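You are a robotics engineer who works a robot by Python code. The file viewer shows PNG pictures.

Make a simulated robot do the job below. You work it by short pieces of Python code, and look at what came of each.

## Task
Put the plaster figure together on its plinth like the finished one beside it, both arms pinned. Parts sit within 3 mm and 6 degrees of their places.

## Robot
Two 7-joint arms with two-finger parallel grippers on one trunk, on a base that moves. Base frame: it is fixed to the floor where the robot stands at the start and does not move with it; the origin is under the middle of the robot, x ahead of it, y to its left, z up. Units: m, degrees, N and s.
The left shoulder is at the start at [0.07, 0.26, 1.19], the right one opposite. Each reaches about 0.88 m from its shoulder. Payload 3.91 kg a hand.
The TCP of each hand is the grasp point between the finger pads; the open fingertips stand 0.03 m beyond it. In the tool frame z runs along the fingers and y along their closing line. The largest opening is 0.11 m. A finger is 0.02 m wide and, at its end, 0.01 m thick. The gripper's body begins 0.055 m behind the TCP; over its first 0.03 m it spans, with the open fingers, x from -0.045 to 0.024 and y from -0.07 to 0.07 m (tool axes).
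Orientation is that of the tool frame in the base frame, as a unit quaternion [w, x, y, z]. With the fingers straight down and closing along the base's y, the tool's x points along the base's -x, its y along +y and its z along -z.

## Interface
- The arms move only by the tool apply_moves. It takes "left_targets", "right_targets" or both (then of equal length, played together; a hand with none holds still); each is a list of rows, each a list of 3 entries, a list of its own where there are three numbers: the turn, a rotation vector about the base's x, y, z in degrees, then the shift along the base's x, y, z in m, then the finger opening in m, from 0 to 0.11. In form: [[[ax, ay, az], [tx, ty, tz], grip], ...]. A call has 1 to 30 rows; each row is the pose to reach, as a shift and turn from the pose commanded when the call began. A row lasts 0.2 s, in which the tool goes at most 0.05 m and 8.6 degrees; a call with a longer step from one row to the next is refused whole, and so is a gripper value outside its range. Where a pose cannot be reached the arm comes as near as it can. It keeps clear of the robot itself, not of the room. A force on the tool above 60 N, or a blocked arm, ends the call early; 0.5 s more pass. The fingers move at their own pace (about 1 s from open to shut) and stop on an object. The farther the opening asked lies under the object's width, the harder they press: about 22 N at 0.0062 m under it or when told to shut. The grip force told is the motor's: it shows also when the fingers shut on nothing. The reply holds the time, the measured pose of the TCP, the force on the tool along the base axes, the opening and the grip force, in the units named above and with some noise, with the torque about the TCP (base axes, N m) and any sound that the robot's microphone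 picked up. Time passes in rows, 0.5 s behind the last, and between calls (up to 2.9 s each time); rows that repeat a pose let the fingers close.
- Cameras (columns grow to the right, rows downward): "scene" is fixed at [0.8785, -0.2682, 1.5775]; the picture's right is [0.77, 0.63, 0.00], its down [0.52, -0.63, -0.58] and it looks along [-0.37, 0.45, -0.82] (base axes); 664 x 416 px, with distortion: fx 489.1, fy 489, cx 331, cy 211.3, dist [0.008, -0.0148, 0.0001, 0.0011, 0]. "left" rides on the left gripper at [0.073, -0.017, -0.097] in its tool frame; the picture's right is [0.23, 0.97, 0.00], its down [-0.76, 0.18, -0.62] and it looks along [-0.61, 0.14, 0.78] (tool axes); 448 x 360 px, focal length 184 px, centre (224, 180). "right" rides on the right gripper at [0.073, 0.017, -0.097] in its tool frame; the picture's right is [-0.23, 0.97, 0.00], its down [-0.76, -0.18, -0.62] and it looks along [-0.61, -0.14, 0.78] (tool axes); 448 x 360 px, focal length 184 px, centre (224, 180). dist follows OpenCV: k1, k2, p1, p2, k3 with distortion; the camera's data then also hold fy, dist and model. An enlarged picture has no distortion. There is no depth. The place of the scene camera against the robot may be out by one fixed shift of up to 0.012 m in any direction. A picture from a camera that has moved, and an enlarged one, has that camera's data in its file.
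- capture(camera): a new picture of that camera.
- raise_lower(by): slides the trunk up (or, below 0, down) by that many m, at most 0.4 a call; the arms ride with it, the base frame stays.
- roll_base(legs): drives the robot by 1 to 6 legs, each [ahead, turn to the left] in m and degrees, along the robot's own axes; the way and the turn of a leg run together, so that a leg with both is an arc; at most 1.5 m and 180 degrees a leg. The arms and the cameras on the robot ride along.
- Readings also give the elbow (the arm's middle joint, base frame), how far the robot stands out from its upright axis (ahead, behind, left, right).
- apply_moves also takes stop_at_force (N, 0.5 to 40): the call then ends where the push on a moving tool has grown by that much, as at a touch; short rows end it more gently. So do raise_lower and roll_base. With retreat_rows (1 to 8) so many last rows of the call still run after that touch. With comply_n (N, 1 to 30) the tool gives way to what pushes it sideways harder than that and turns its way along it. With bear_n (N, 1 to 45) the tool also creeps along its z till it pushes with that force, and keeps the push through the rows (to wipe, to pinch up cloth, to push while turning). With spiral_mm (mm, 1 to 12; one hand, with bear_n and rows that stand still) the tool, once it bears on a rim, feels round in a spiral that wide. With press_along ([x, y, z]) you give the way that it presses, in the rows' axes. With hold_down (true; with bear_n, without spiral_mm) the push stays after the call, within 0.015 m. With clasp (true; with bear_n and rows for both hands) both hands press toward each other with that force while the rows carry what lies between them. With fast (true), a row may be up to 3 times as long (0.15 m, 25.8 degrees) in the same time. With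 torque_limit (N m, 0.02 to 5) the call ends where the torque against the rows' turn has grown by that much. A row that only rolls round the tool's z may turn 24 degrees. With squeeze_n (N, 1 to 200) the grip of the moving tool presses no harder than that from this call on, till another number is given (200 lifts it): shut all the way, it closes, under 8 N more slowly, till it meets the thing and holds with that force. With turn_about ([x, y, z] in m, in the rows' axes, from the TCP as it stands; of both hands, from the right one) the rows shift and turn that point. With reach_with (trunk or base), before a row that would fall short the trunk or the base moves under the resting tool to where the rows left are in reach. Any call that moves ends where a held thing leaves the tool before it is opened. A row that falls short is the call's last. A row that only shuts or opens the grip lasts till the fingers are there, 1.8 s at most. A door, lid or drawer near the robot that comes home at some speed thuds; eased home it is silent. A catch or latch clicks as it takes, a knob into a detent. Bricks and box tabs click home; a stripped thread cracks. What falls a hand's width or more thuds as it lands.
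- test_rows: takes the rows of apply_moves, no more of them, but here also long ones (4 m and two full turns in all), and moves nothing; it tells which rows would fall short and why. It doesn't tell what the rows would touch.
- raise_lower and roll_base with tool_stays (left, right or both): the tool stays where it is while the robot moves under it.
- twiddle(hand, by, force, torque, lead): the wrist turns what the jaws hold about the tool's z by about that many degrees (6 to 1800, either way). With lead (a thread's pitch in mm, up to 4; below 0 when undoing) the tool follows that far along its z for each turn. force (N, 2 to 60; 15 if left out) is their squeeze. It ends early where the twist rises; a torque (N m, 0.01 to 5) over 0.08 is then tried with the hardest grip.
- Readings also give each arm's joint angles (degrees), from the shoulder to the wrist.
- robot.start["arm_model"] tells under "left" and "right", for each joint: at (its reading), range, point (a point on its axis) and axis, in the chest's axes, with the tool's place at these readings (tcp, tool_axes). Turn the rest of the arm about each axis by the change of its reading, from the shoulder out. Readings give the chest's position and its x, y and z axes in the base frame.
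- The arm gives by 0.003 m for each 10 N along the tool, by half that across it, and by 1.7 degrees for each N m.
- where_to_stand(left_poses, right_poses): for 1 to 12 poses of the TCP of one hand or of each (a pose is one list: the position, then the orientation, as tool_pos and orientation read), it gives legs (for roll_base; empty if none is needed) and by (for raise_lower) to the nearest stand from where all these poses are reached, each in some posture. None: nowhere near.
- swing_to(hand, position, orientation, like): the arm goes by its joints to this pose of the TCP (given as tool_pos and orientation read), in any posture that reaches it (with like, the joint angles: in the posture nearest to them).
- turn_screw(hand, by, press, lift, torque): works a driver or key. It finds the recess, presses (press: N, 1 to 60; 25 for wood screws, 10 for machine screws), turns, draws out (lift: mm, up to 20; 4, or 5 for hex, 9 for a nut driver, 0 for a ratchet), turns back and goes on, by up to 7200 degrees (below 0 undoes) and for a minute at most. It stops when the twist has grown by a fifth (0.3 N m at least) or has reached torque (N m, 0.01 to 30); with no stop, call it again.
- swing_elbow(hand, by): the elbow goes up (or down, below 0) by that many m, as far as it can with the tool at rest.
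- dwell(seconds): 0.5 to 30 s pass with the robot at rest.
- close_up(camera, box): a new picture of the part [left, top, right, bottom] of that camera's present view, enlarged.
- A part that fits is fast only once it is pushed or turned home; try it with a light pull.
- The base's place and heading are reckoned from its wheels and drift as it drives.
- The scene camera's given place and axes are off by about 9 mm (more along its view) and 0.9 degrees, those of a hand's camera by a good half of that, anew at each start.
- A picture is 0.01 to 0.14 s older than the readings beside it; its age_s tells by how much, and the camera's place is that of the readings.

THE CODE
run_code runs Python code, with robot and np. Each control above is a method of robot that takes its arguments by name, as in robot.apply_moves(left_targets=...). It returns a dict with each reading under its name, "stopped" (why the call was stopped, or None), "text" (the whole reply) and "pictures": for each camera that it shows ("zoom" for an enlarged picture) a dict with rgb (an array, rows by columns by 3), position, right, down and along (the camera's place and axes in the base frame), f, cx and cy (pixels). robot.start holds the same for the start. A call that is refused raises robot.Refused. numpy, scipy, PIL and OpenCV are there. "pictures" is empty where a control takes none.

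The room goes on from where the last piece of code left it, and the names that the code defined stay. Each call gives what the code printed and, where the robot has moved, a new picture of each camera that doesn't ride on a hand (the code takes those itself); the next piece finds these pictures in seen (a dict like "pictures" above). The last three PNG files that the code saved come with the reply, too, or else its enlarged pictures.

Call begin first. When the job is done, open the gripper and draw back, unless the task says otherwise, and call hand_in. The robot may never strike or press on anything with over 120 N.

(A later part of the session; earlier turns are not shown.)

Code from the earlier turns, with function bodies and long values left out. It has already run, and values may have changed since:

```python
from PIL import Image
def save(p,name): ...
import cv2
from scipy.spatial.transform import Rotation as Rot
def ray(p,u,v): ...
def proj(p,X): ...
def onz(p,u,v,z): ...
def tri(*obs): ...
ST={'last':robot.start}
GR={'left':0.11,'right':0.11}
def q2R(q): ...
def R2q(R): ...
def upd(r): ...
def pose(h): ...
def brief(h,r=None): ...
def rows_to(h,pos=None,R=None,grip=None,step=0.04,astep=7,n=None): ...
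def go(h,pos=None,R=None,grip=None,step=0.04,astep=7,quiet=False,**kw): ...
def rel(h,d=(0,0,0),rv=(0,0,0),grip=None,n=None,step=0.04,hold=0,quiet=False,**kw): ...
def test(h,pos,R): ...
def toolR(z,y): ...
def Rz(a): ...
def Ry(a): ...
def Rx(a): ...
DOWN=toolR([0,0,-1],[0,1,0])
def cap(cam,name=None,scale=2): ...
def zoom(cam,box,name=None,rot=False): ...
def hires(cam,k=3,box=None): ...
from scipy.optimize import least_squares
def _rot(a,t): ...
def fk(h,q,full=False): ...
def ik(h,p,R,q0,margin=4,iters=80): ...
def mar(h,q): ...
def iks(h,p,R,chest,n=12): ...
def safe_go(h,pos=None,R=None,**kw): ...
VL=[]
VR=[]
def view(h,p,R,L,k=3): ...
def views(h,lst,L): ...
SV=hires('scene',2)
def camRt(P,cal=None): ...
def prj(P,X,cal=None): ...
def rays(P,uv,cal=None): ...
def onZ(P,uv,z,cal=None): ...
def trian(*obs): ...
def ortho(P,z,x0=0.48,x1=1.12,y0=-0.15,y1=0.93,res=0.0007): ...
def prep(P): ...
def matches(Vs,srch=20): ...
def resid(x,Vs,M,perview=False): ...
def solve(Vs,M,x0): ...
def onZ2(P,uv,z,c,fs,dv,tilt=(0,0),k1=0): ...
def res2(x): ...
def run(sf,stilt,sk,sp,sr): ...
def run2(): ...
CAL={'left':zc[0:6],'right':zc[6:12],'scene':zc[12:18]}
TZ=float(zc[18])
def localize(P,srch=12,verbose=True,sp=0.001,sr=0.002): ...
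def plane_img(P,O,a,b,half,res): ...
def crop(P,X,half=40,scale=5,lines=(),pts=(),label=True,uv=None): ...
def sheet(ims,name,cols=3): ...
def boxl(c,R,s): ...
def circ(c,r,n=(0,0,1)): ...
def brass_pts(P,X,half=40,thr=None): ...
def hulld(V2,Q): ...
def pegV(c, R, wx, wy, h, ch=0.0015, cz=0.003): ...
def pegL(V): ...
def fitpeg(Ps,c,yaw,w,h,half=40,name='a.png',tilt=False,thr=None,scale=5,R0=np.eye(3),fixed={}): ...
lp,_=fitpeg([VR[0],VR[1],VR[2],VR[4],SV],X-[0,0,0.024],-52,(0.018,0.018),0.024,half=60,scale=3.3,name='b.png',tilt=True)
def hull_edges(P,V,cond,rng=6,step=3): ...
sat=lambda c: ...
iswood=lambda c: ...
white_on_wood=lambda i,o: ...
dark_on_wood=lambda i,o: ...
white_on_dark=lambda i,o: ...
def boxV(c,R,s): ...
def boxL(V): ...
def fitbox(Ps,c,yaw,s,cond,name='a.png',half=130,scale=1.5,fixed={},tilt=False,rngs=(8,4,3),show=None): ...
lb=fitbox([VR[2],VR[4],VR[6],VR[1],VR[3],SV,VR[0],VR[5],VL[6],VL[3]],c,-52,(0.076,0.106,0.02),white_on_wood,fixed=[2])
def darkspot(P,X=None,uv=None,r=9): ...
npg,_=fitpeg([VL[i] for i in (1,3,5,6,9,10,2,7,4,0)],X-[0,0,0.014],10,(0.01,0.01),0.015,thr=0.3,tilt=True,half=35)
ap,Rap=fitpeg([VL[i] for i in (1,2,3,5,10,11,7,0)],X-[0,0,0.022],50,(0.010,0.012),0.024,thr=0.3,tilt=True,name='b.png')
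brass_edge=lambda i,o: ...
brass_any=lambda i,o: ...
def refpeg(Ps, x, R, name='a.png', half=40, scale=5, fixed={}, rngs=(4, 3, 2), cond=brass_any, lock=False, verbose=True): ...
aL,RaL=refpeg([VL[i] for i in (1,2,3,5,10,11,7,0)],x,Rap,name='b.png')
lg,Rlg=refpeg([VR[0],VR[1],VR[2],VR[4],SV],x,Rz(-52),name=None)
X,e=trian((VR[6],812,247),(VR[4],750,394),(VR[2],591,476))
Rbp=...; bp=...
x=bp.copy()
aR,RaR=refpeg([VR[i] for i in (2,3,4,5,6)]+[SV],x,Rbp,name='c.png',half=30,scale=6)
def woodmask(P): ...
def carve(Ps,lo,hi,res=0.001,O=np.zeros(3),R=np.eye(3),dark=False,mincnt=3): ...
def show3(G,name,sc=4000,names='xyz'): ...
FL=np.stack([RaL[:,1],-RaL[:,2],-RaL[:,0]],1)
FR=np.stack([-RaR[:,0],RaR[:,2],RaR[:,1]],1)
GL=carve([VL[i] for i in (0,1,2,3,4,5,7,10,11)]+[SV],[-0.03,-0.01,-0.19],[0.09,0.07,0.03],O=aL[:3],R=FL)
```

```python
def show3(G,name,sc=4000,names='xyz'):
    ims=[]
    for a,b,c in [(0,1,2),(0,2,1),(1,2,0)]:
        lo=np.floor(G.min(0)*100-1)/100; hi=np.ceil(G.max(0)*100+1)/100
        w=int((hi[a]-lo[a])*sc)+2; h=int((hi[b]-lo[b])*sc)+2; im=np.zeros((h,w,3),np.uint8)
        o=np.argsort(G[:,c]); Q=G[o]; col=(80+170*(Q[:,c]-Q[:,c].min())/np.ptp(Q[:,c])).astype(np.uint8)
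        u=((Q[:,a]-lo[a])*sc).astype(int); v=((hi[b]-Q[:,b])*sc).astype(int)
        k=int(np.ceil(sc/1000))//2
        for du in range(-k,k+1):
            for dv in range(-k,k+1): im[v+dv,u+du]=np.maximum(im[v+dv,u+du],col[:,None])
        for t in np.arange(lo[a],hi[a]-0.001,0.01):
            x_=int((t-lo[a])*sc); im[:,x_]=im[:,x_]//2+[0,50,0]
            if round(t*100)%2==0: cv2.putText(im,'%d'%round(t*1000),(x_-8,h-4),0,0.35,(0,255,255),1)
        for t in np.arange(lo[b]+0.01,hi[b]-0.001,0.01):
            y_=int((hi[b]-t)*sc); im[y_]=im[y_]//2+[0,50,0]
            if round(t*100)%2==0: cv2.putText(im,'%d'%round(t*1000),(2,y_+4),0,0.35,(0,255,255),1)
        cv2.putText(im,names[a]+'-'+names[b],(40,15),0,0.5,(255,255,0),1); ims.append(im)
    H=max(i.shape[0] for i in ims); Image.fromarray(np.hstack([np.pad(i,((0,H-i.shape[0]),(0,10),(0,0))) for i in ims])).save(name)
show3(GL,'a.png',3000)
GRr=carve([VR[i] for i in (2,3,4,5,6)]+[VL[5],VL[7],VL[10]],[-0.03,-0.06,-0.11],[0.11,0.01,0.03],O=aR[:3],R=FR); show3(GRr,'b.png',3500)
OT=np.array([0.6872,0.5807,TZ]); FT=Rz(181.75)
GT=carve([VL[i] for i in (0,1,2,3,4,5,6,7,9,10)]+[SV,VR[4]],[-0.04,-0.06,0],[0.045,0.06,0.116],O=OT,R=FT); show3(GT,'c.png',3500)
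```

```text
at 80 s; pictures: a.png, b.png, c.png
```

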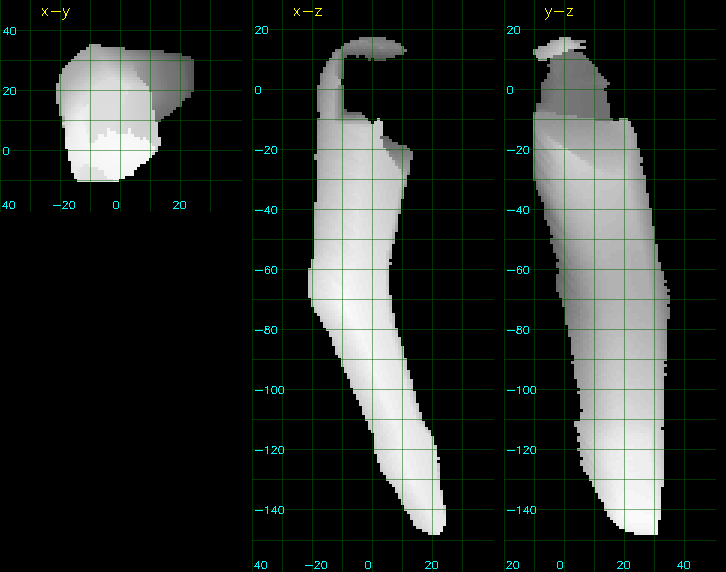

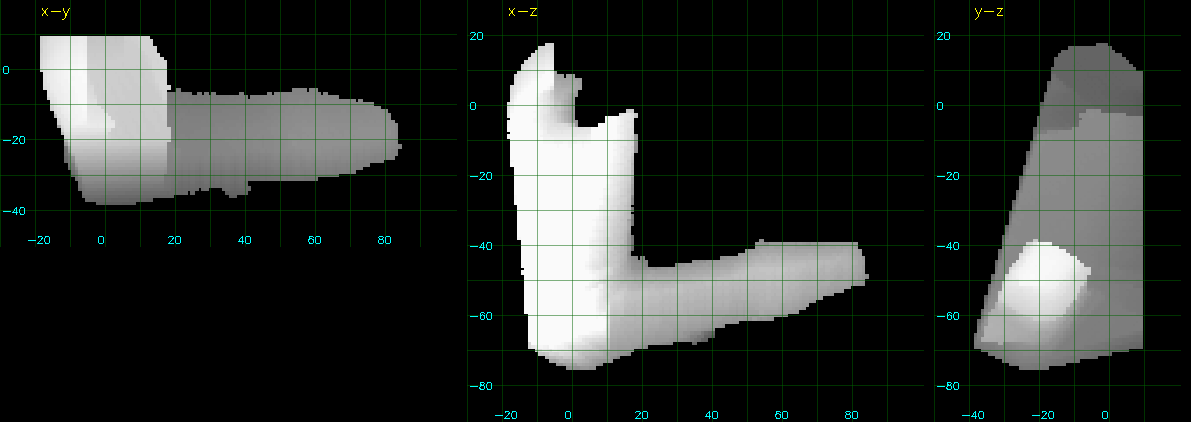

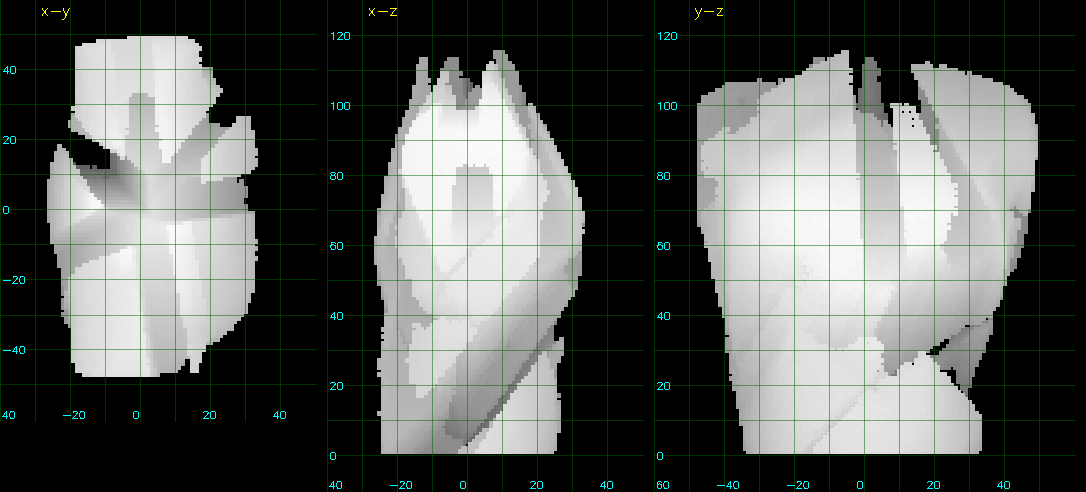

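```python
safe_go('left',[0.62,0.74,1.0],Rz(-50)@DOWN,quiet=True)
FV={'left':[],'right':[]}
for g in (0.11,0.06,0.016):
    r=upd(robot.apply_moves(left_targets=[[[0,0,0],[0,0,0],g]]*3,right_targets=[[[0,0,0],[0,0,0],g]]*3)); GR['left']=GR['right']=g
    for h in FV: FV[h].append(hires(h,3,[100,100,350,240]))
def fingerL(P,dz=0):
    L=[]
    for s in (1,-1):
        o=s*P['open']/2
        L.append([P['tcp']+P['R']@np.array(v) for v in [(0.01,o,-0.02),(0.01,o,0.03),(-0.01,o,0.03),(-0.01,o,-0.02)]])
        L.append([P['tcp']+P['R']@np.array(v) for v in [(0.01,o,0.03),(0.01,o+s*0.01,0.03),(0.01,o+s*0.01,0.01)]])
    return L
def over(P,lines=(),pts=(),sc=1):
    im=cv2.resize(P['rgb'],None,fx=sc,fy=sc,interpolation=cv2.INTER_CUBIC).copy()
    for L in lines: cv2.polylines(im,[np.round(((prj(P,np.array(L))+0.5)*sc-0.5)*16).astype(np.int32)],False,(255,0,0),1,cv2.LINE_AA,4)
    for Q in pts: cv2.circle(im,tuple(np.round(((prj(P,np.array(Q))+0.5)*sc-0.5)*16).astype(int).tolist()),32,(0,255,0),1,cv2.LINE_AA,4)
    return im
sheet([over(P,fingerL(P)) for h in FV for P in FV[h][::2]],'a.png',2)
sheet([crop(P,P['tcp']+P['R']@[0,0,0.02],80,4,fingerL(P)) for P in (FV['left'][2],FV['right'][2])],'b.png',2)
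print([[P['open'] for P in FV[h]] for h in FV])
```

```text
[[0.1102, 0.0596, 0.0157], [0.1101, 0.06, 0.0158]]
at 85 s; pictures: scene, a.png, b.png
```

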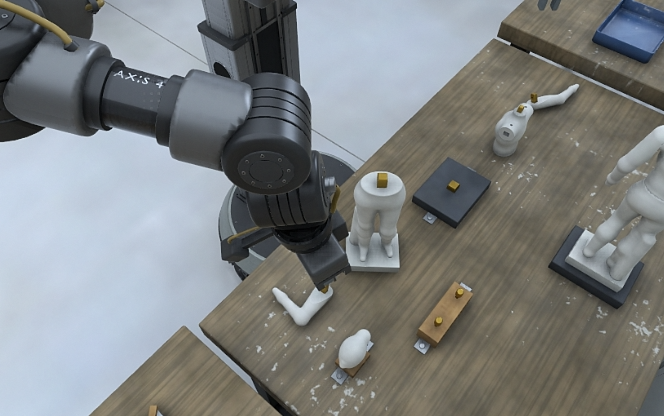

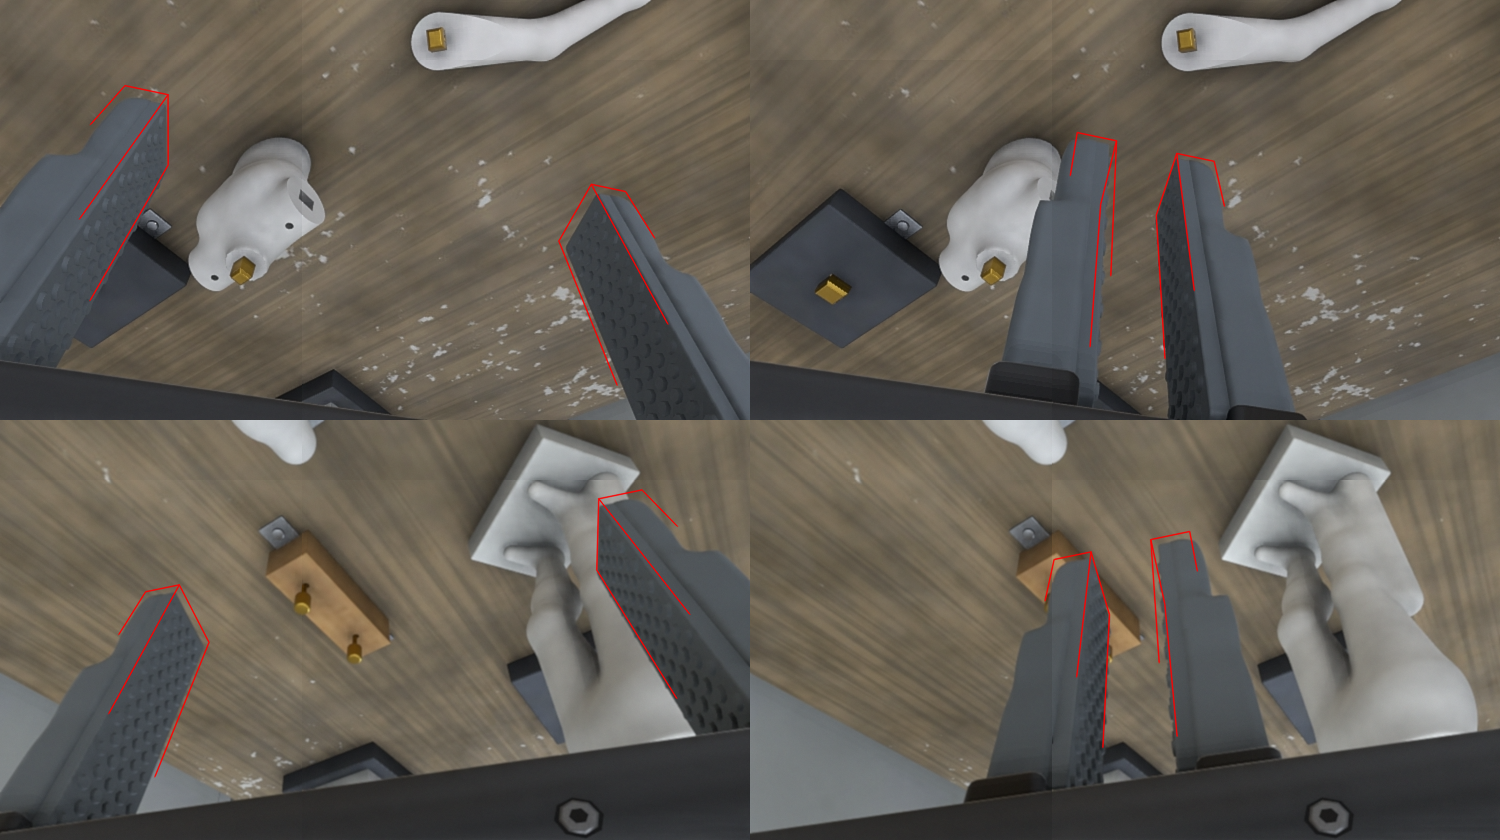

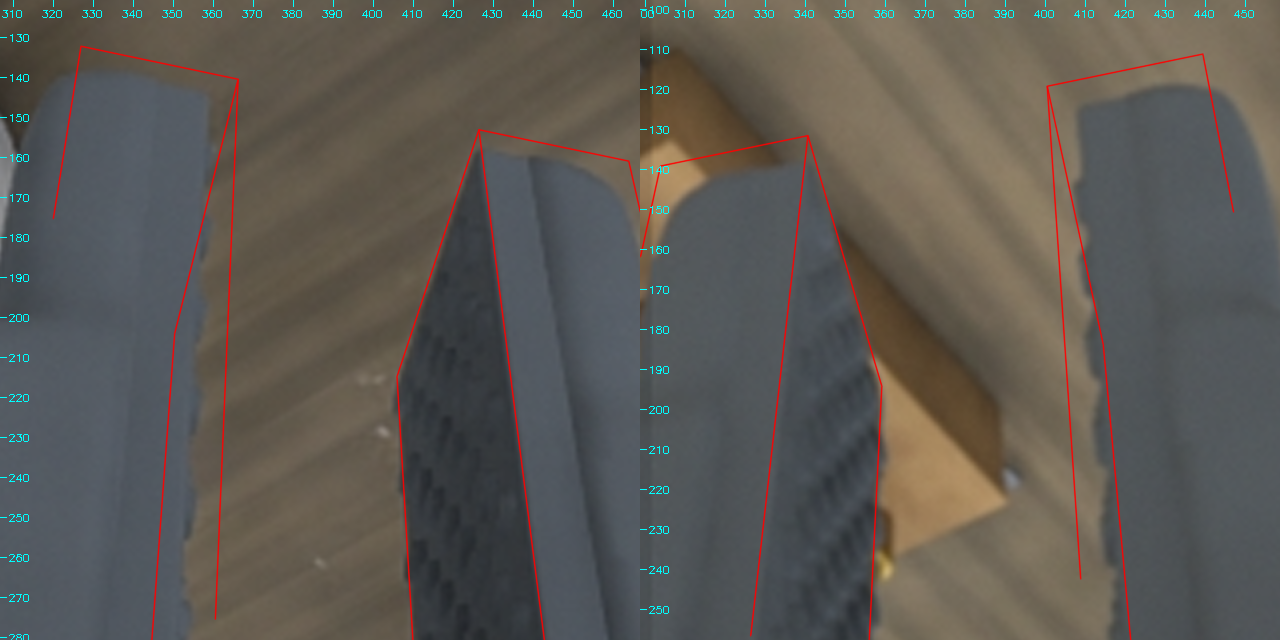

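```python
def look(h,k=3,box=None,loc=True,verbose=True):
    P=hires(h,k,box); r=ST['last']; P['q']=np.array(r[h+'_joint angles']); P['fix']=np.zeros(6)
    if loc: localize(P,verbose=verbose)
    return P
# camera pose in the tool frame as given
def mount(h):
    Ps=[P for P in (VL if h=='left' else VR)]
    t=np.mean([P['R'].T@(P['position']-P['tcp']) for P in Ps],0)
    Rm=Rot.from_matrix([P['R'].T@np.stack([P['right'],P['down'],P['along']],1) for P in Ps]).mean().as_matrix()
    sd=np.std([P['R'].T@(P['position']-P['tcp']) for P in Ps],0)
    c=CAL[h]; print(h,t,sd)
    return Rm@Rot.from_rotvec(c[3:]).as_matrix(), t+Rm@c[:3]
MT={h:mount(h) for h in ('left','right')}
def toolpose(P):
    Rc,tc=camRt(P); Rm,tm=MT[P['cam']]; R=Rc@Rm.T
    return tc-R@tm,R
def precise(h,pos,R,n=3,tol=0.0003):
    for i in range(n):
        p,Rc=pose(h); e=np.linalg.norm(p-pos); a=np.degrees(Rot.from_matrix(R@Rc.T).magnitude())
        if e<tol and a<0.15: break
        r=go(h,pos,R,quiet=True)
        if r['stopped']: break
    brief(h)
rel('left',grip=0.11,n=2,quiet=True); rel('right',grip=0.04,n=2,quiet=True)
safe_go('right',[0.66,-0.02,1.07],Rz(-200)@DOWN,quiet=True)
safe_go('right',[0.64,0.10,1.07],Rz(-110)@DOWN,quiet=True)
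RG=Rz(-52.1)@DOWN
safe_go('right',[0.624,0.154,1.02],RG)
precise('right',np.array([0.624,0.1538,1.015]),RG)
P=look('right'); print(toolpose(P)[0],pose('right')[0],ST['last']['right_joint angles'])
lg2,Rlg2=refpeg([VR[0],VR[1],VR[2],VR[4],SV,P],lg,Rlg,name=None)
Image.fromarray(over(P,pegL(pegV(lg2[:3],Rlg2,*lg2[4:]))+fingerL(P))).save('a.png')
```

```text
left [ 0.073  -0.0172 -0.0974] [0.0008 0.0008 0.0008]
right [ 0.0727  0.0166 -0.0972] [0.0009 0.0017 0.0009]
right t 96.1 pos [0.6248, 0.1535, 1.0191] q [-0.002, 0.441, 0.898, -0.003] F [0.2, 0.4, 0.5] T [0.03, -0.04, -0.02] open 0.04 gf 0.0 stopped None
right t 97.8 pos [0.6241, 0.1539, 1.0146] q [0.002, 0.441, 0.898, -0.004] F [-0.3, 0.3, 0.4] T [0.01, -0.01, -0.01] open 0.04 gf 0.1 stopped None
localize n 25 px 0.12 fix [-0.86  0.79  0.7 ] [ 0.03 -0.05  0.03]
[0.6247 0.1551 1.015 ] [0.6241 0.1539 1.0146] [110.2, 31.5, -123.3, 124.5, -62.6, 2.1, -129.1]
foot [0.6239 0.1537 0.9526] dims [15.67 15.68 20.11  1.5   2.72] R [[0.6097, -0.7926, -0.0087], [0.7925, 0.6098, -0.008], [0.0117, -0.002, 0.9999]] n,med [(118, 0.23), (126, 0.21), (127, 0.27), (104, 0.15), (54, 0.23), (199, 0.28)]
at 98 s; pictures: scene, a.png
```

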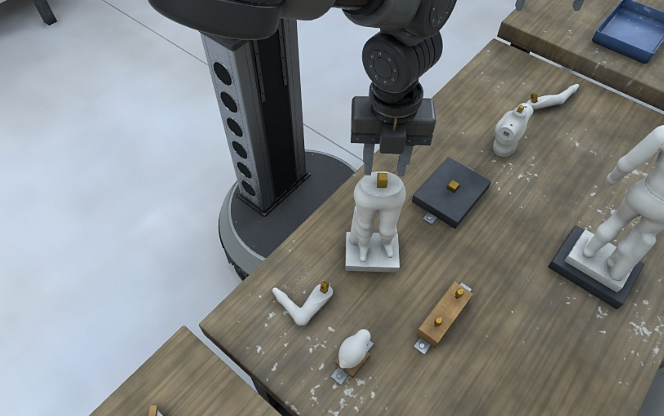

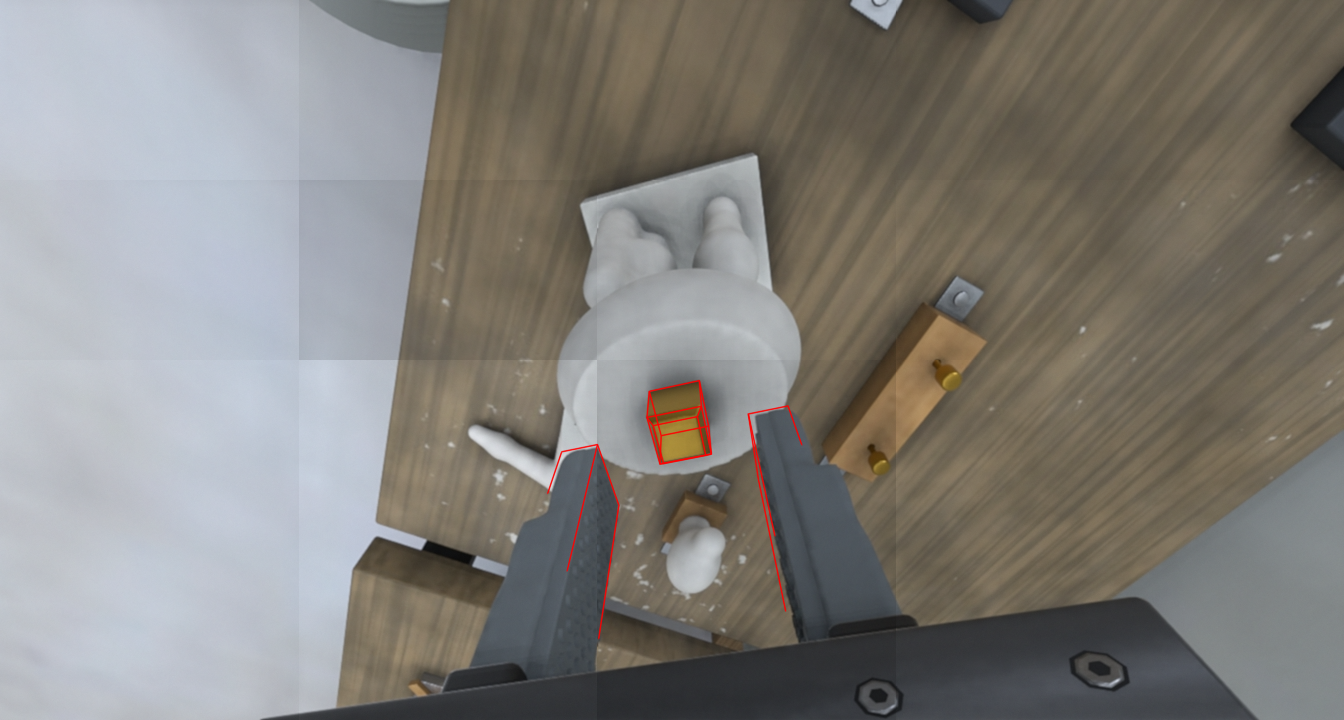

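```python
for h,L in (('left',[p for p in VL if 'fix' in p and np.any(p['fix'])]),('right',VR+[P])):
    a=np.array([camRt(p)[1]-(p['tcp']+p['R']@MT[h][1]) for p in L])*1000
    b=np.array([p['fix'][:3] for p in L])*1000
    ra=np.array([Rot.from_matrix(camRt(p)[0]@(p['R']@MT[h][0]).T).as_rotvec(degrees=True) for p in L])
    print(h,'vs tcp reading',a.std(0),'vs camera given',b.std(0),'rot',ra.std(0)); print(np.c_[a,b,ra].round(2))
```

```text
left vs tcp reading [0.8934 1.0511 0.7984] vs camera given [0.699  0.6711 0.497 ] rot [0.0404 0.0882 0.0865]
[[ 0.2  -0.38 -0.9   0.99 -0.37 -0.65 -0.04  0.05  0.04]
 [-1.05 -0.41 -0.28 -1.02 -0.83  0.32  0.   -0.02 -0.03]
 [ 0.75 -0.96  0.8   0.56  0.05 -0.32  0.1   0.04  0.21]
 [ 0.5   0.33 -0.37 -0.03 -0.66 -0.66  0.01  0.01  0.01]
 [-0.13  0.89 -0.54 -0.6   0.88 -0.52  0.06 -0.14 -0.12]
 [-0.96  1.62  0.91  0.07 -0.05  0.11 -0.03  0.15  0.09]
 [ 0.35  0.41 -0.23 -0.19  0.34  0.66 -0.01 -0.12 -0.01]
 [-1.09 -1.25 -0.19 -0.03  0.65  0.78  0.01 -0.15  0.06]
 [-0.94 -1.47 -0.5  -1.   -0.67 -0.51 -0.01 -0.05 -0.08]
 [ 1.75 -1.13 -0.02  0.53 -0.92  0.07 -0.03  0.04 -0.08]
 [-0.93 -2.    1.98 -1.31 -1.37  0.29 -0.01 -0.    0.05]]
right vs tcp reading [0.4119 0.5016 0.5797] vs camera given [0.6072 0.5276 0.512 ] rot [0.0523 0.0543 0.076 ]
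[[ 1.3   1.96  0.79  0.28 -0.34 -0.46  0.11  0.04  0.13]
 [ 0.48  1.51 -0.11  0.65 -0.29 -0.49 -0.05 -0.04 -0.11]
 [ 0.7   1.36  0.77 -1.1   0.58  0.62 -0.05  0.11  0.06]
 [ 0.01  2.08 -0.08  0.38 -0.06  0.02  0.04  0.02 -0.03]
 [ 0.12  1.98  0.52  0.24 -0.22  0.49  0.03 -0.05  0.07]
 [ 0.1   0.46 -0.3   0.3  -0.55 -0.51  0.    0.1  -0.03]
 [ 0.8   1.5  -1.02 -0.5   0.89  0.62 -0.05  0.04 -0.08]
 [ 0.67  1.13  0.43 -0.86  0.79  0.7   0.01  0.05  0.03]]
at 98 s; pictures: none, as the robot has not moved
```

```python
def delta(P,pos,R):
    t,Rc=toolpose(P); return np.array(pos)-t, Rot.from_matrix(R@Rc.T).as_rotvec(degrees=True)
def servo(h,pos,R,P=None,n=2,tol=0.0004,**kw):
    for i in range(n+1):
        if P is None or i>0: P=look(h,verbose=False)
        d,rv=delta(P,pos,R); print('  err mm',(d*1000).round(2),'deg',rv.round(2),'n',len(P['loc'][0]) if 'loc' in P else 0)
        if (np.linalg.norm(d)<tol and np.linalg.norm(rv)<0.25) or i==n: break
        r=rel(h,d,rv,quiet=True,hold=1,step=0.02,**kw)
        if r['stopped']: break
    return P
RG=Rz(-52.2)@DOWN
P=servo('right',[0.6239,0.1537,0.984],RG,P=P,stop_at_force=5)
brief('right')
Image.fromarray(over(P,pegL(pegV(lg2[:3],Rlg2,*lg2[4:])))).save('a.png')
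zoom('scene',[330,130,440,200],'z.png');
```

```text
err mm [ -0.82  -1.37 -30.99] deg [ 0.5  -0.05  0.08] n 25
  err mm [ 0.21 -0.17  0.26] deg [-0.12 -0.01  0.13] n 24
right t 99.5 pos [0.6237, 0.1522, 0.9831] q [-0.001, 0.441, 0.898, 0.001] F [-0.5, 0.1, 0.2] T [0.0, 0.02, -0.01] open 0.04 gf 0.1 stopped None
at 99 s; pictures: scene, a.png, z.png
```

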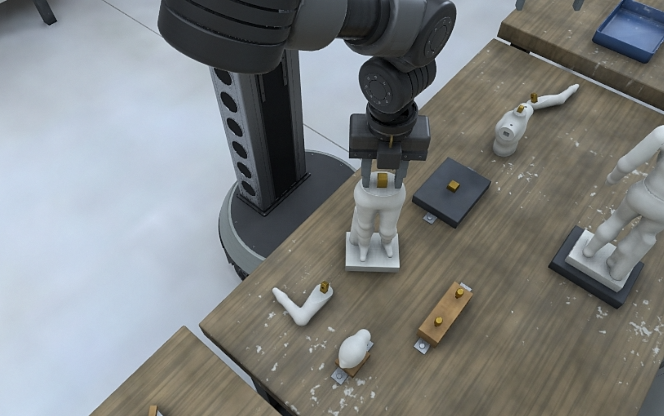

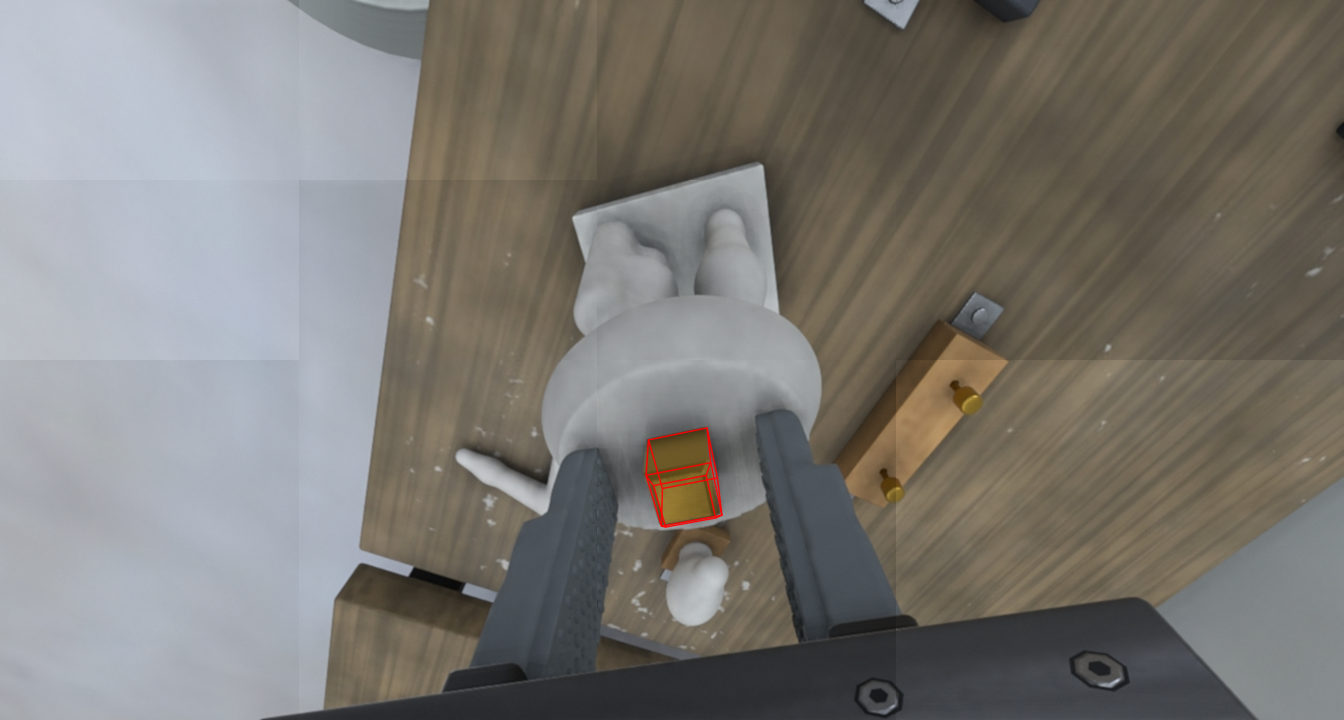

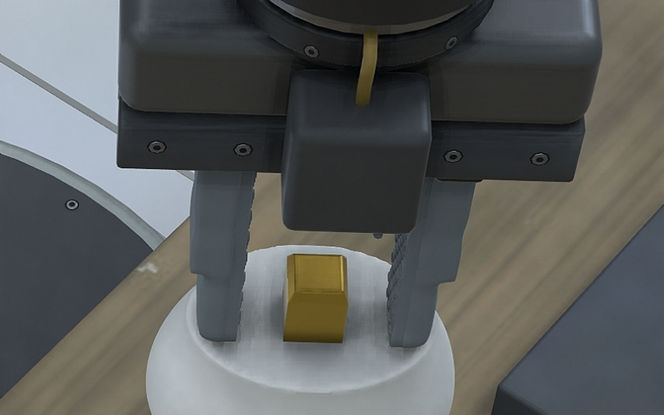

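```python
def mean_force(h,s=1.0):
    r=upd(robot.dwell(seconds=s)); return np.array(r[h+'_mean force'])
P0=P
rel('right',grip=0.02,n=1); rel('right',grip=0.0,n=1,hold=2)
print(mean_force('right'))
rel('right',(0,0,0.008),n=4,hold=2)
print(mean_force('right',2)); brief('right')
P=look('right')
t0_,R0_=toolpose(P0); t1,R1=toolpose(P)
carry=lambda X:(np.asarray(X)-t0_)@R0_@R1.T+t1
Image.fromarray(over(P,[carry(l) for l in pegL(pegV(lg2[:3],Rlg2,*lg2[4:]))+boxL(boxV(lb[:3],Rz(np.degrees(lb[3])),lb[4:7]))])).save('a.png')
zoom('scene',[310,150,450,290],'z.png');
```

```text
right t 100.2 pos [0.6238, 0.1523, 0.9831] q [-0.001, 0.441, 0.898, 0.001] F [0.4, -0.4, -1.1] T [0.0, 0.01, -0.02] open 0.0199 gf 0.0 stopped None
right t 101.5 pos [0.6239, 0.1522, 0.9831] q [-0.001, 0.441, 0.898, 0.001] F [0.2, -0.7, 0.5] T [-0.03, 0.04, 0.01] open 0.0158 gf 22.6 stopped None
[-0.42 -0.37  0.48]
right t 103.9 pos [0.6231, 0.1512, 0.9904] q [-0.001, 0.441, 0.898, 0.001] F [-0.3, 0.1, -8.8] T [0.01, -0.03, 0.0] open 0.0158 gf 21.4 stopped None
[ 0.07 -0.15 -7.78]
right t 105.9 pos [0.6232, 0.1512, 0.9901] q [-0.001, 0.441, 0.898, 0.001] F [0.0, 0.2, -7.0] T [-0.02, -0.03, -0.04] open 0.0158 gf 22.5 stopped None
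localize n 19 px 0.08 fix [-0.89  0.12  0.39] [ 0.05  0.02 -0.08]
at 106 s; pictures: scene, a.png, z.png
```

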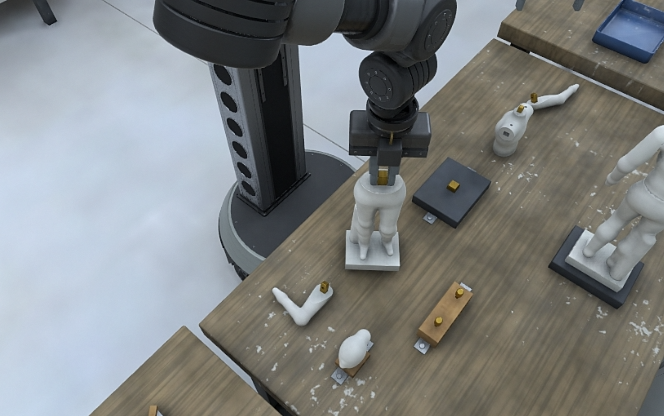

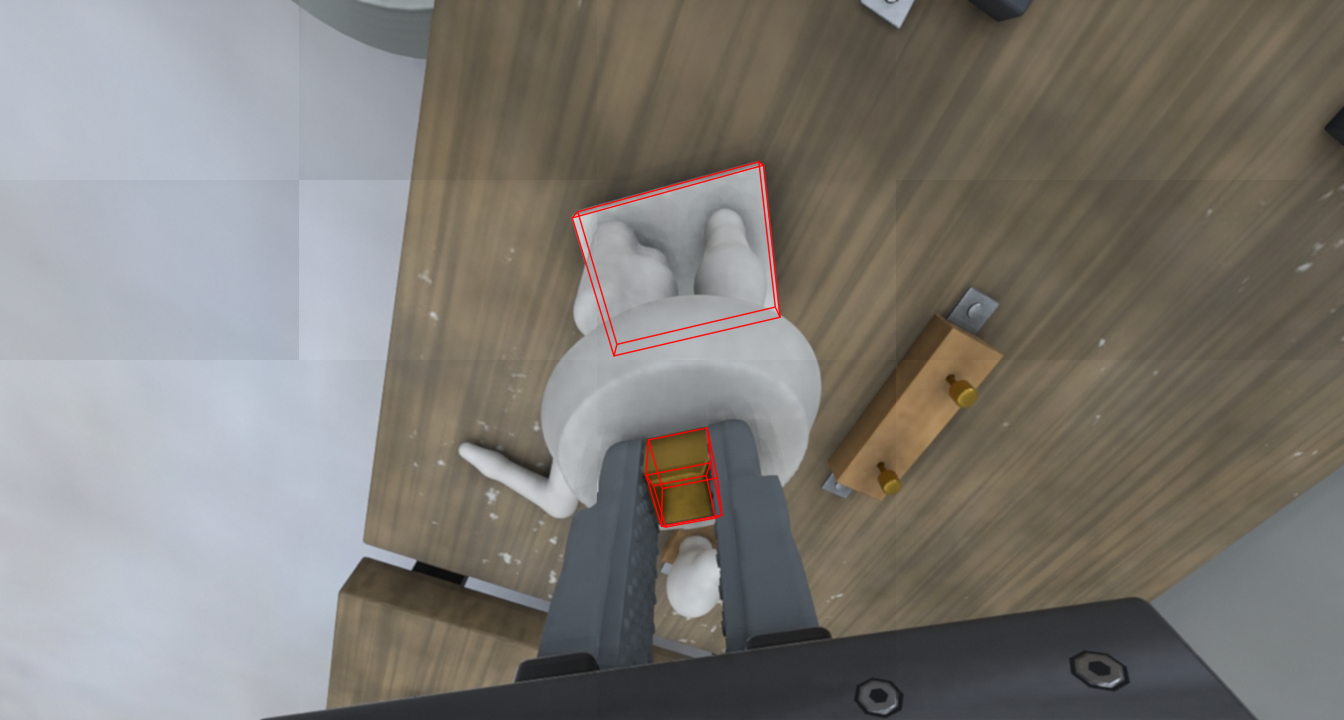

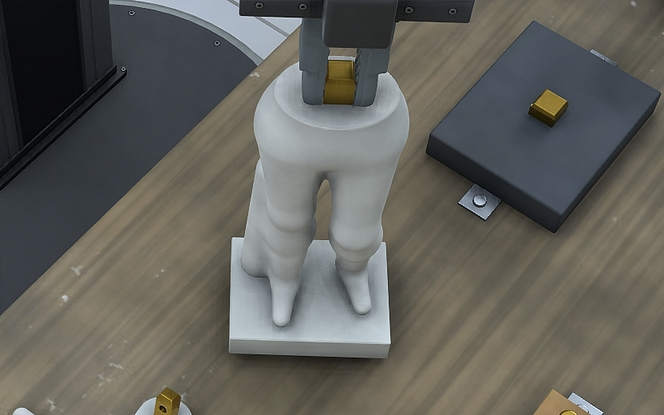

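```python
rp=fitbox([VL[i] for i in (2,3,5,6,7,9,10)]+[SV],[0.97,0.408,TZ],90,(0.1085,0.1384,0.0245),dark_on_wood,name=None,fixed=[2],rngs=(12,8,4,3))
rsb=fitbox([VL[i] for i in (2,3,5,6,7,10)]+[SV],[rp[0],rp[1],TZ+0.025],np.degrees(rp[3]),(0.077,0.1033,0.02),white_on_dark,name='b.png',fixed=[2],half=110,scale=1.8)
upd(robot.dwell(seconds=10))
P2=look('right'); 
def shift(Pa,Pb,box):
    x0,y0,x1,y1=box; a=Pa['rgb'][y0:y1,x0:x1].mean(2).astype(np.float32); b=Pb['rgb'][y0:y1,x0:x1].mean(2).astype(np.float32)
    w=np.eye(2,3,dtype=np.float32)
    try: cc,w=cv2.findTransformECC(a,b,w,cv2.MOTION_TRANSLATION,(3,50,1e-5))
    except Exception as e: return None
    return round(cc,3),w[:,2].round(2)
print(shift(P,P2,(640,365,720,470)),shift(P,P2,(600,205,760,290)),shift(P0,P2,(600,205,760,290)))
```

```text
foot [0.9742 0.4078 0.7218] yaw 90.23 size [108.17 138.31  24.4 ] tilt [0. 0.] n,med [(63, 0.24), (110, 0.26), (101, 0.73), (85, 0.5), (67, 0.27), (104, 0.27), (73, 0.27), (92, 0.26)]
foot [0.9743 0.4069 0.7468] yaw 90.22 size [ 77.06 103.16  20.45] tilt [0. 0.] n,med [(64, 0.22), (69, 0.24), (71, 0.45), (52, 0.49), (41, 0.02), (37, 0.24), (83, 0.27)]
localize n 21 px 0.07 fix [-0.77  0.17  0.34] [ 0.05  0.03 -0.09]
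(0.997, array([-0.05, -0.09], dtype=float32)) (0.949, array([-0.44, -0.01], dtype=float32)) (0.98, array([-0.72, -0.13], dtype=float32))
at 116 s; pictures: scene, b.png
```

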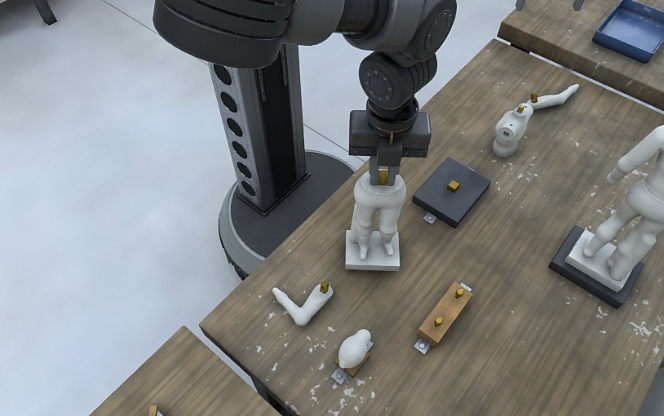

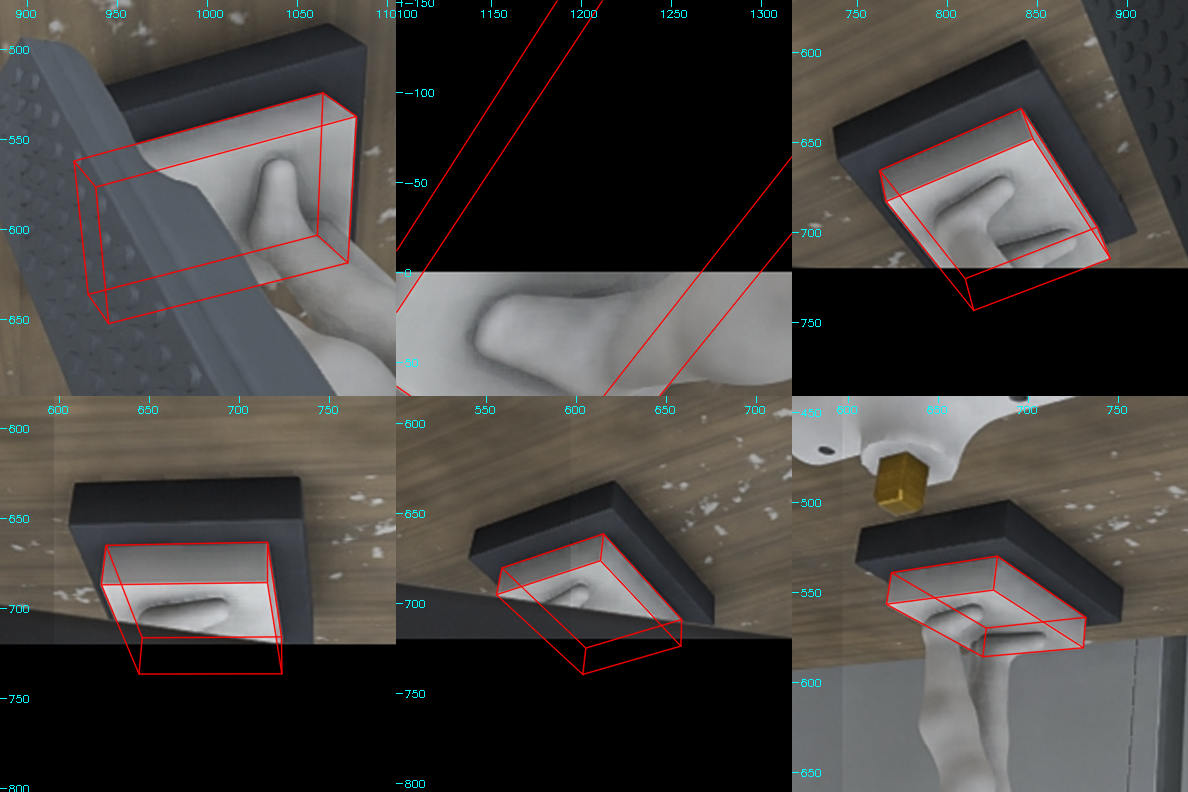

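```python
def inhand(P,O,F):
    t,R=toolpose(P); return R.T@(np.array(O)-t), R.T@F
def tcp_for(ih,O,F):
    R=F@ih[1].T; return np.array(O)-R@ih[0],R
def objpose(P,ih):
    t,R=toolpose(P); return t+R@ih[0],R@ih[1]
IHlegs=inhand(P0,[0.6240,0.1537,TZ],Rz(-52.1))
PL=np.array([0.6646,0.3821,0.7468]); FP=Rz(180.24)
pt,Rt=tcp_for(IHlegs,PL+[0,0,0.028],FP); print(pt,R2q(Rt))
p,R=pose('right')
r=safe_go('right',[p[0],p[1]+0.01,p[2]+0.012],Rt,astep=4)
r=safe_go('right',[p[0]+0.01,p[1]+0.05,pt[2]+0.002],Rt,step=0.015)
r=safe_go('right',pt+[0,0,0.002],Rt,step=0.015); print(r['right_joint angles'])
P=look('right'); O,F=objpose(P,IHlegs); print(O-PL,Rot.from_matrix(F@FP.T).as_rotvec(degrees=True))
Image.fromarray(over(P,boxL(boxV(O+F@[-0.001,0,0],F,lb[4:7])))).save('a.png')
```

```text
[0.6649 0.3822 1.0367] [0.000539973064128873, 0.9999994709773036, 7.641359594653638e-05, 0.0008721440048716006]
right t 123.9 pos [0.6236, 0.1614, 1.0029] q [-0.001, 1.0, -0.001, 0.002] F [0.1, -0.2, -7.0] T [0.01, 0.02, 0.0] open 0.0158 gf 21.9 stopped None
right t 125.3 pos [0.631, 0.2012, 1.0366] q [-0.001, 1.0, -0.001, 0.002] F [0.0, -0.7, -8.7] T [-0.02, 0.02, 0.0] open 0.0158 gf 21.7 stopped None
right t 128.5 pos [0.6661, 0.3817, 1.0401] q [-0.001, 1.0, -0.001, 0.002] F [-0.4, -0.4, -7.8] T [-0.01, 0.03, -0.01] open 0.0158 gf 22.0 stopped None
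[105.8, -0.4, -110.2, 97.4, -67.9, 12.9, 7.9]
localize n 43 px 0.09 fix [ 1.06 -1.94  1.34] [ 0.03 -0.01 -0.02]
[0.0018 0.0006 0.0318] [ 0.1466 -0.0466 -0.1408]
at 129 s; pictures: scene, a.png
```

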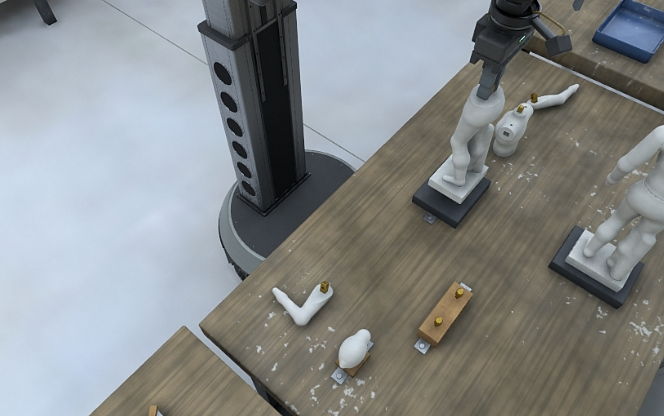

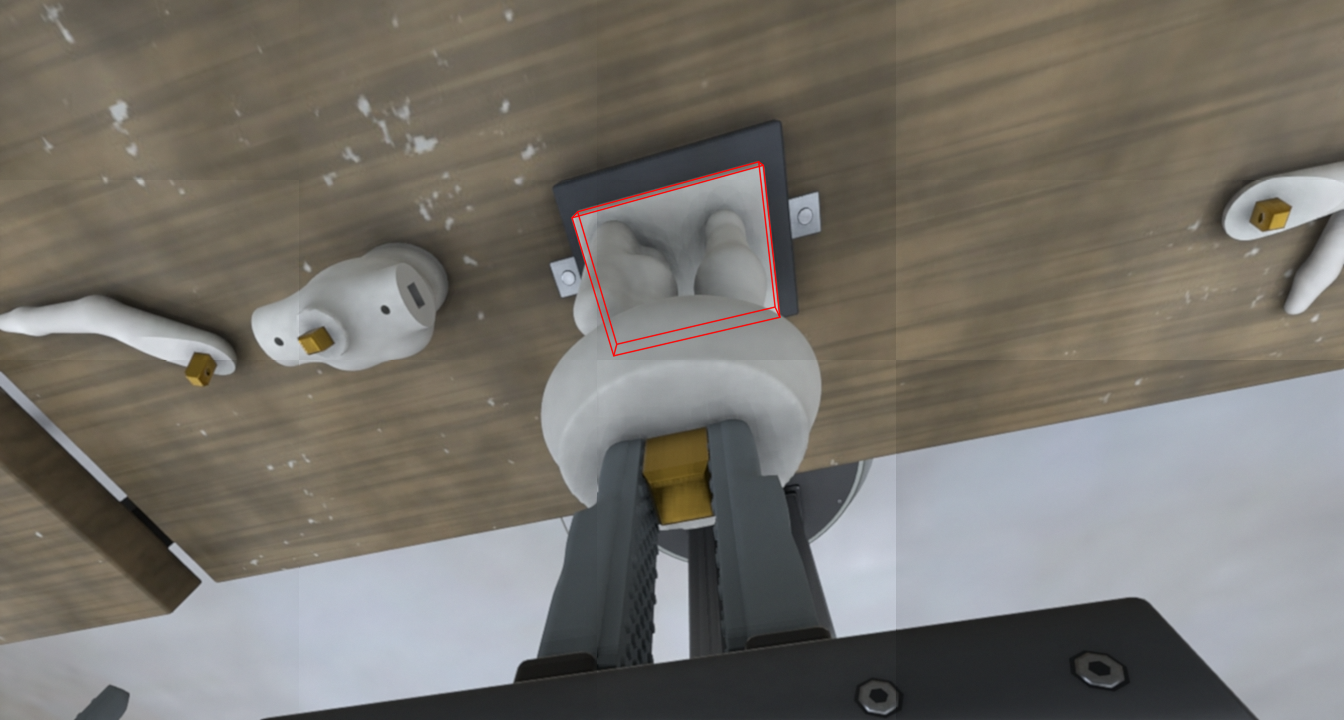

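```python
def scene_view(X,w=60,k=None):
    u,v=prj(SV,X)/2; h=w*416/664
    z=robot.close_up(camera='scene',box=[float(u-w),float(v-h),float(u+w),float(v+h)])['pictures']['zoom']
    z['cam']='scene'; z['fix']=np.zeros(6); return z
def servo_obj(h,ih,O,F,P=None,n=2,tol=0.0004,**kw):
    for i in range(n+1):
        if P is None or i>0: P=look(h,verbose=False)
        Oc,Fc=objpose(P,ih); e=np.array(O)-Oc; rv=Rot.from_matrix(F@Fc.T).as_rotvec(degrees=True)
        print('  obj err mm',(e*1000).round(2),'deg',rv.round(2),'n',len(P['loc'][0]) if 'loc' in P else 0)
        if (np.linalg.norm(e)<tol and np.linalg.norm(rv)<0.4) or i==n: break
        d,rv=delta(P,*tcp_for(ih,O,F))
        r=rel(h,d,rv,quiet=True,hold=1,step=0.01,**kw)
        if r['stopped']: break
    return P
P=servo_obj('right',IHlegs,PL+[0,0,0.015],FP,P=P)
O,F=objpose(P,IHlegs)
Z=scene_view(PL+[0,0,0.02],55)
x=fitbox([P,Z],O+F@[-0.001,0,0],180.24,lb[4:7],lambda i,o:white_on_dark(i,o) or white_on_wood(i,o),fixed=[4,5,6],half=200,scale=1.5,rngs=(5,3))
print(x[:3]+FP@[0.001,0,0]-PL)
```

```text
obj err mm [ -1.82  -0.6  -16.79] deg [-0.15  0.05  0.14] n 43
  obj err mm [0.92 2.62 0.21] deg [ 0.6  -0.18  0.12] n 47
  obj err mm [ 0.4   0.26 -0.05] deg [-0.1  -0.18 -0.36] n 47
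foot [0.6655 0.3818 0.7623] yaw 180.48 size [ 77.07 103.3   20.81] tilt [-0.  0.] n,med [(129, 0.26), (256, 0.2)]
[-0.0001 -0.0003  0.0155]
at 130 s; pictures: scene, a.png
```

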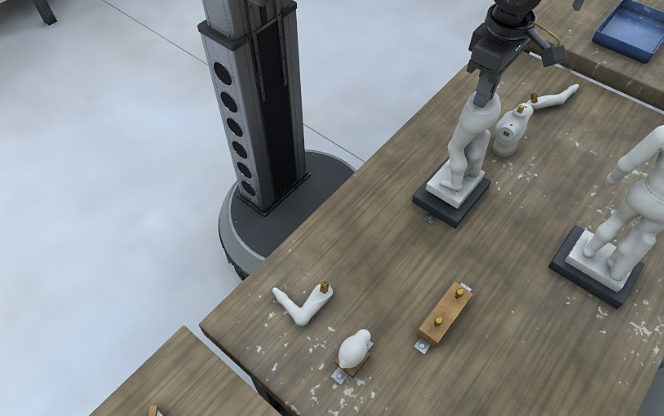

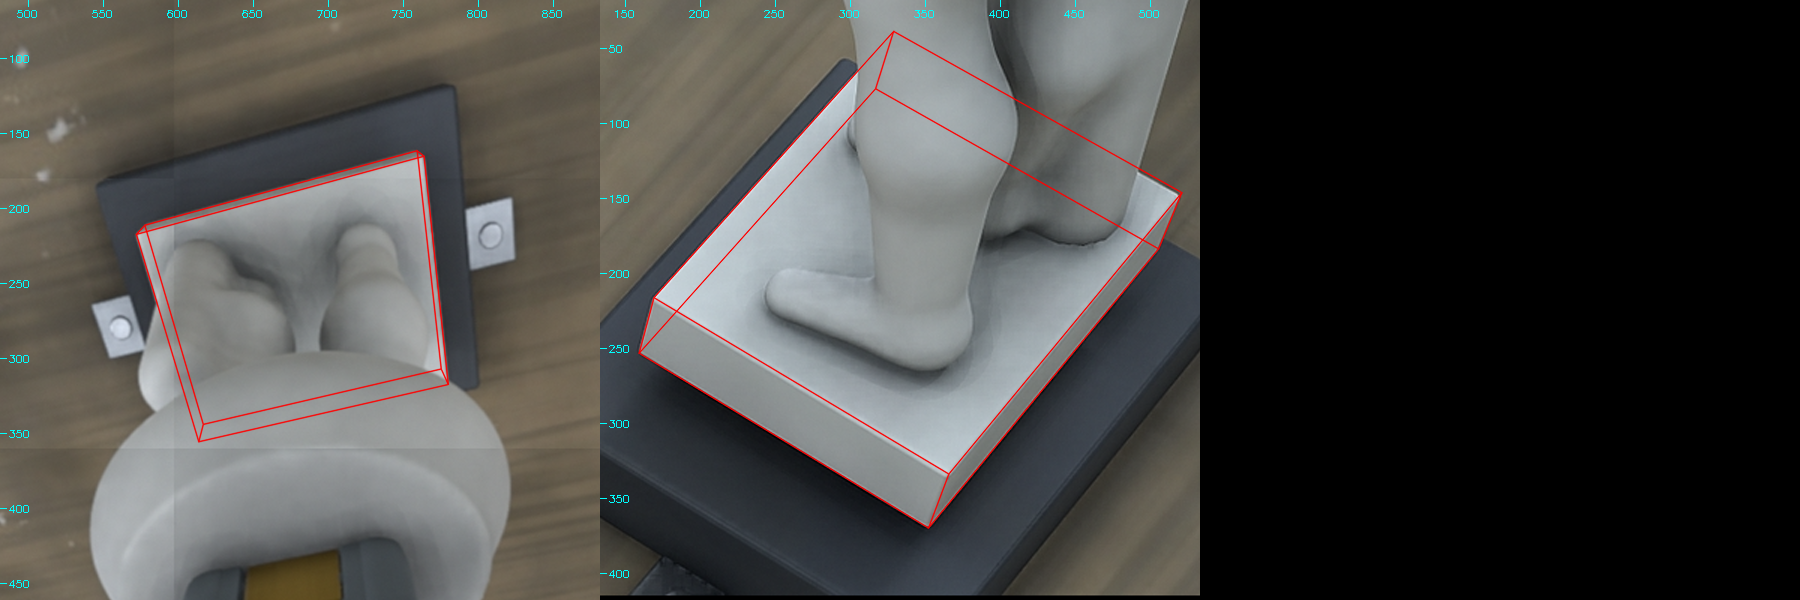

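```python
def state(h,ih,O,F):
    f=mean_force(h,0.5); P=look(h,verbose=False); Oc,Fc=objpose(P,ih)
    print('  off mm',((Oc-O)*1000).round(2),'deg',Rot.from_matrix(Fc@F.T).as_rotvec(degrees=True).round(2),'F',f,'T',ST['last'][h+'_ft_torque'],'n',len(P['loc'][0]) if 'loc' in P else 0)
    return P
r=rel('right',(0,0,-0.007),n=7,stop_at_force=5); P=state('right',IHlegs,PL,FP)
```

```text
right t 132.1 pos [0.6645, 0.3827, 1.0162] q [0.0, 1.0, 0.003, 0.0] F [0.3, -0.5, -8.5] T [-0.01, 0.01, 0.01] open 0.0158 gf 21.9 stopped None
  off mm [-0.13  0.1   8.1 ] deg [0.06 0.17 0.36] F [ 0.15 -0.08 -7.75] T [-0.01, 0.03, -0.01] n 47
at 133 s; pictures: scene, 662_zoom.png, 663_zoom.png, 664_zoom.png
```

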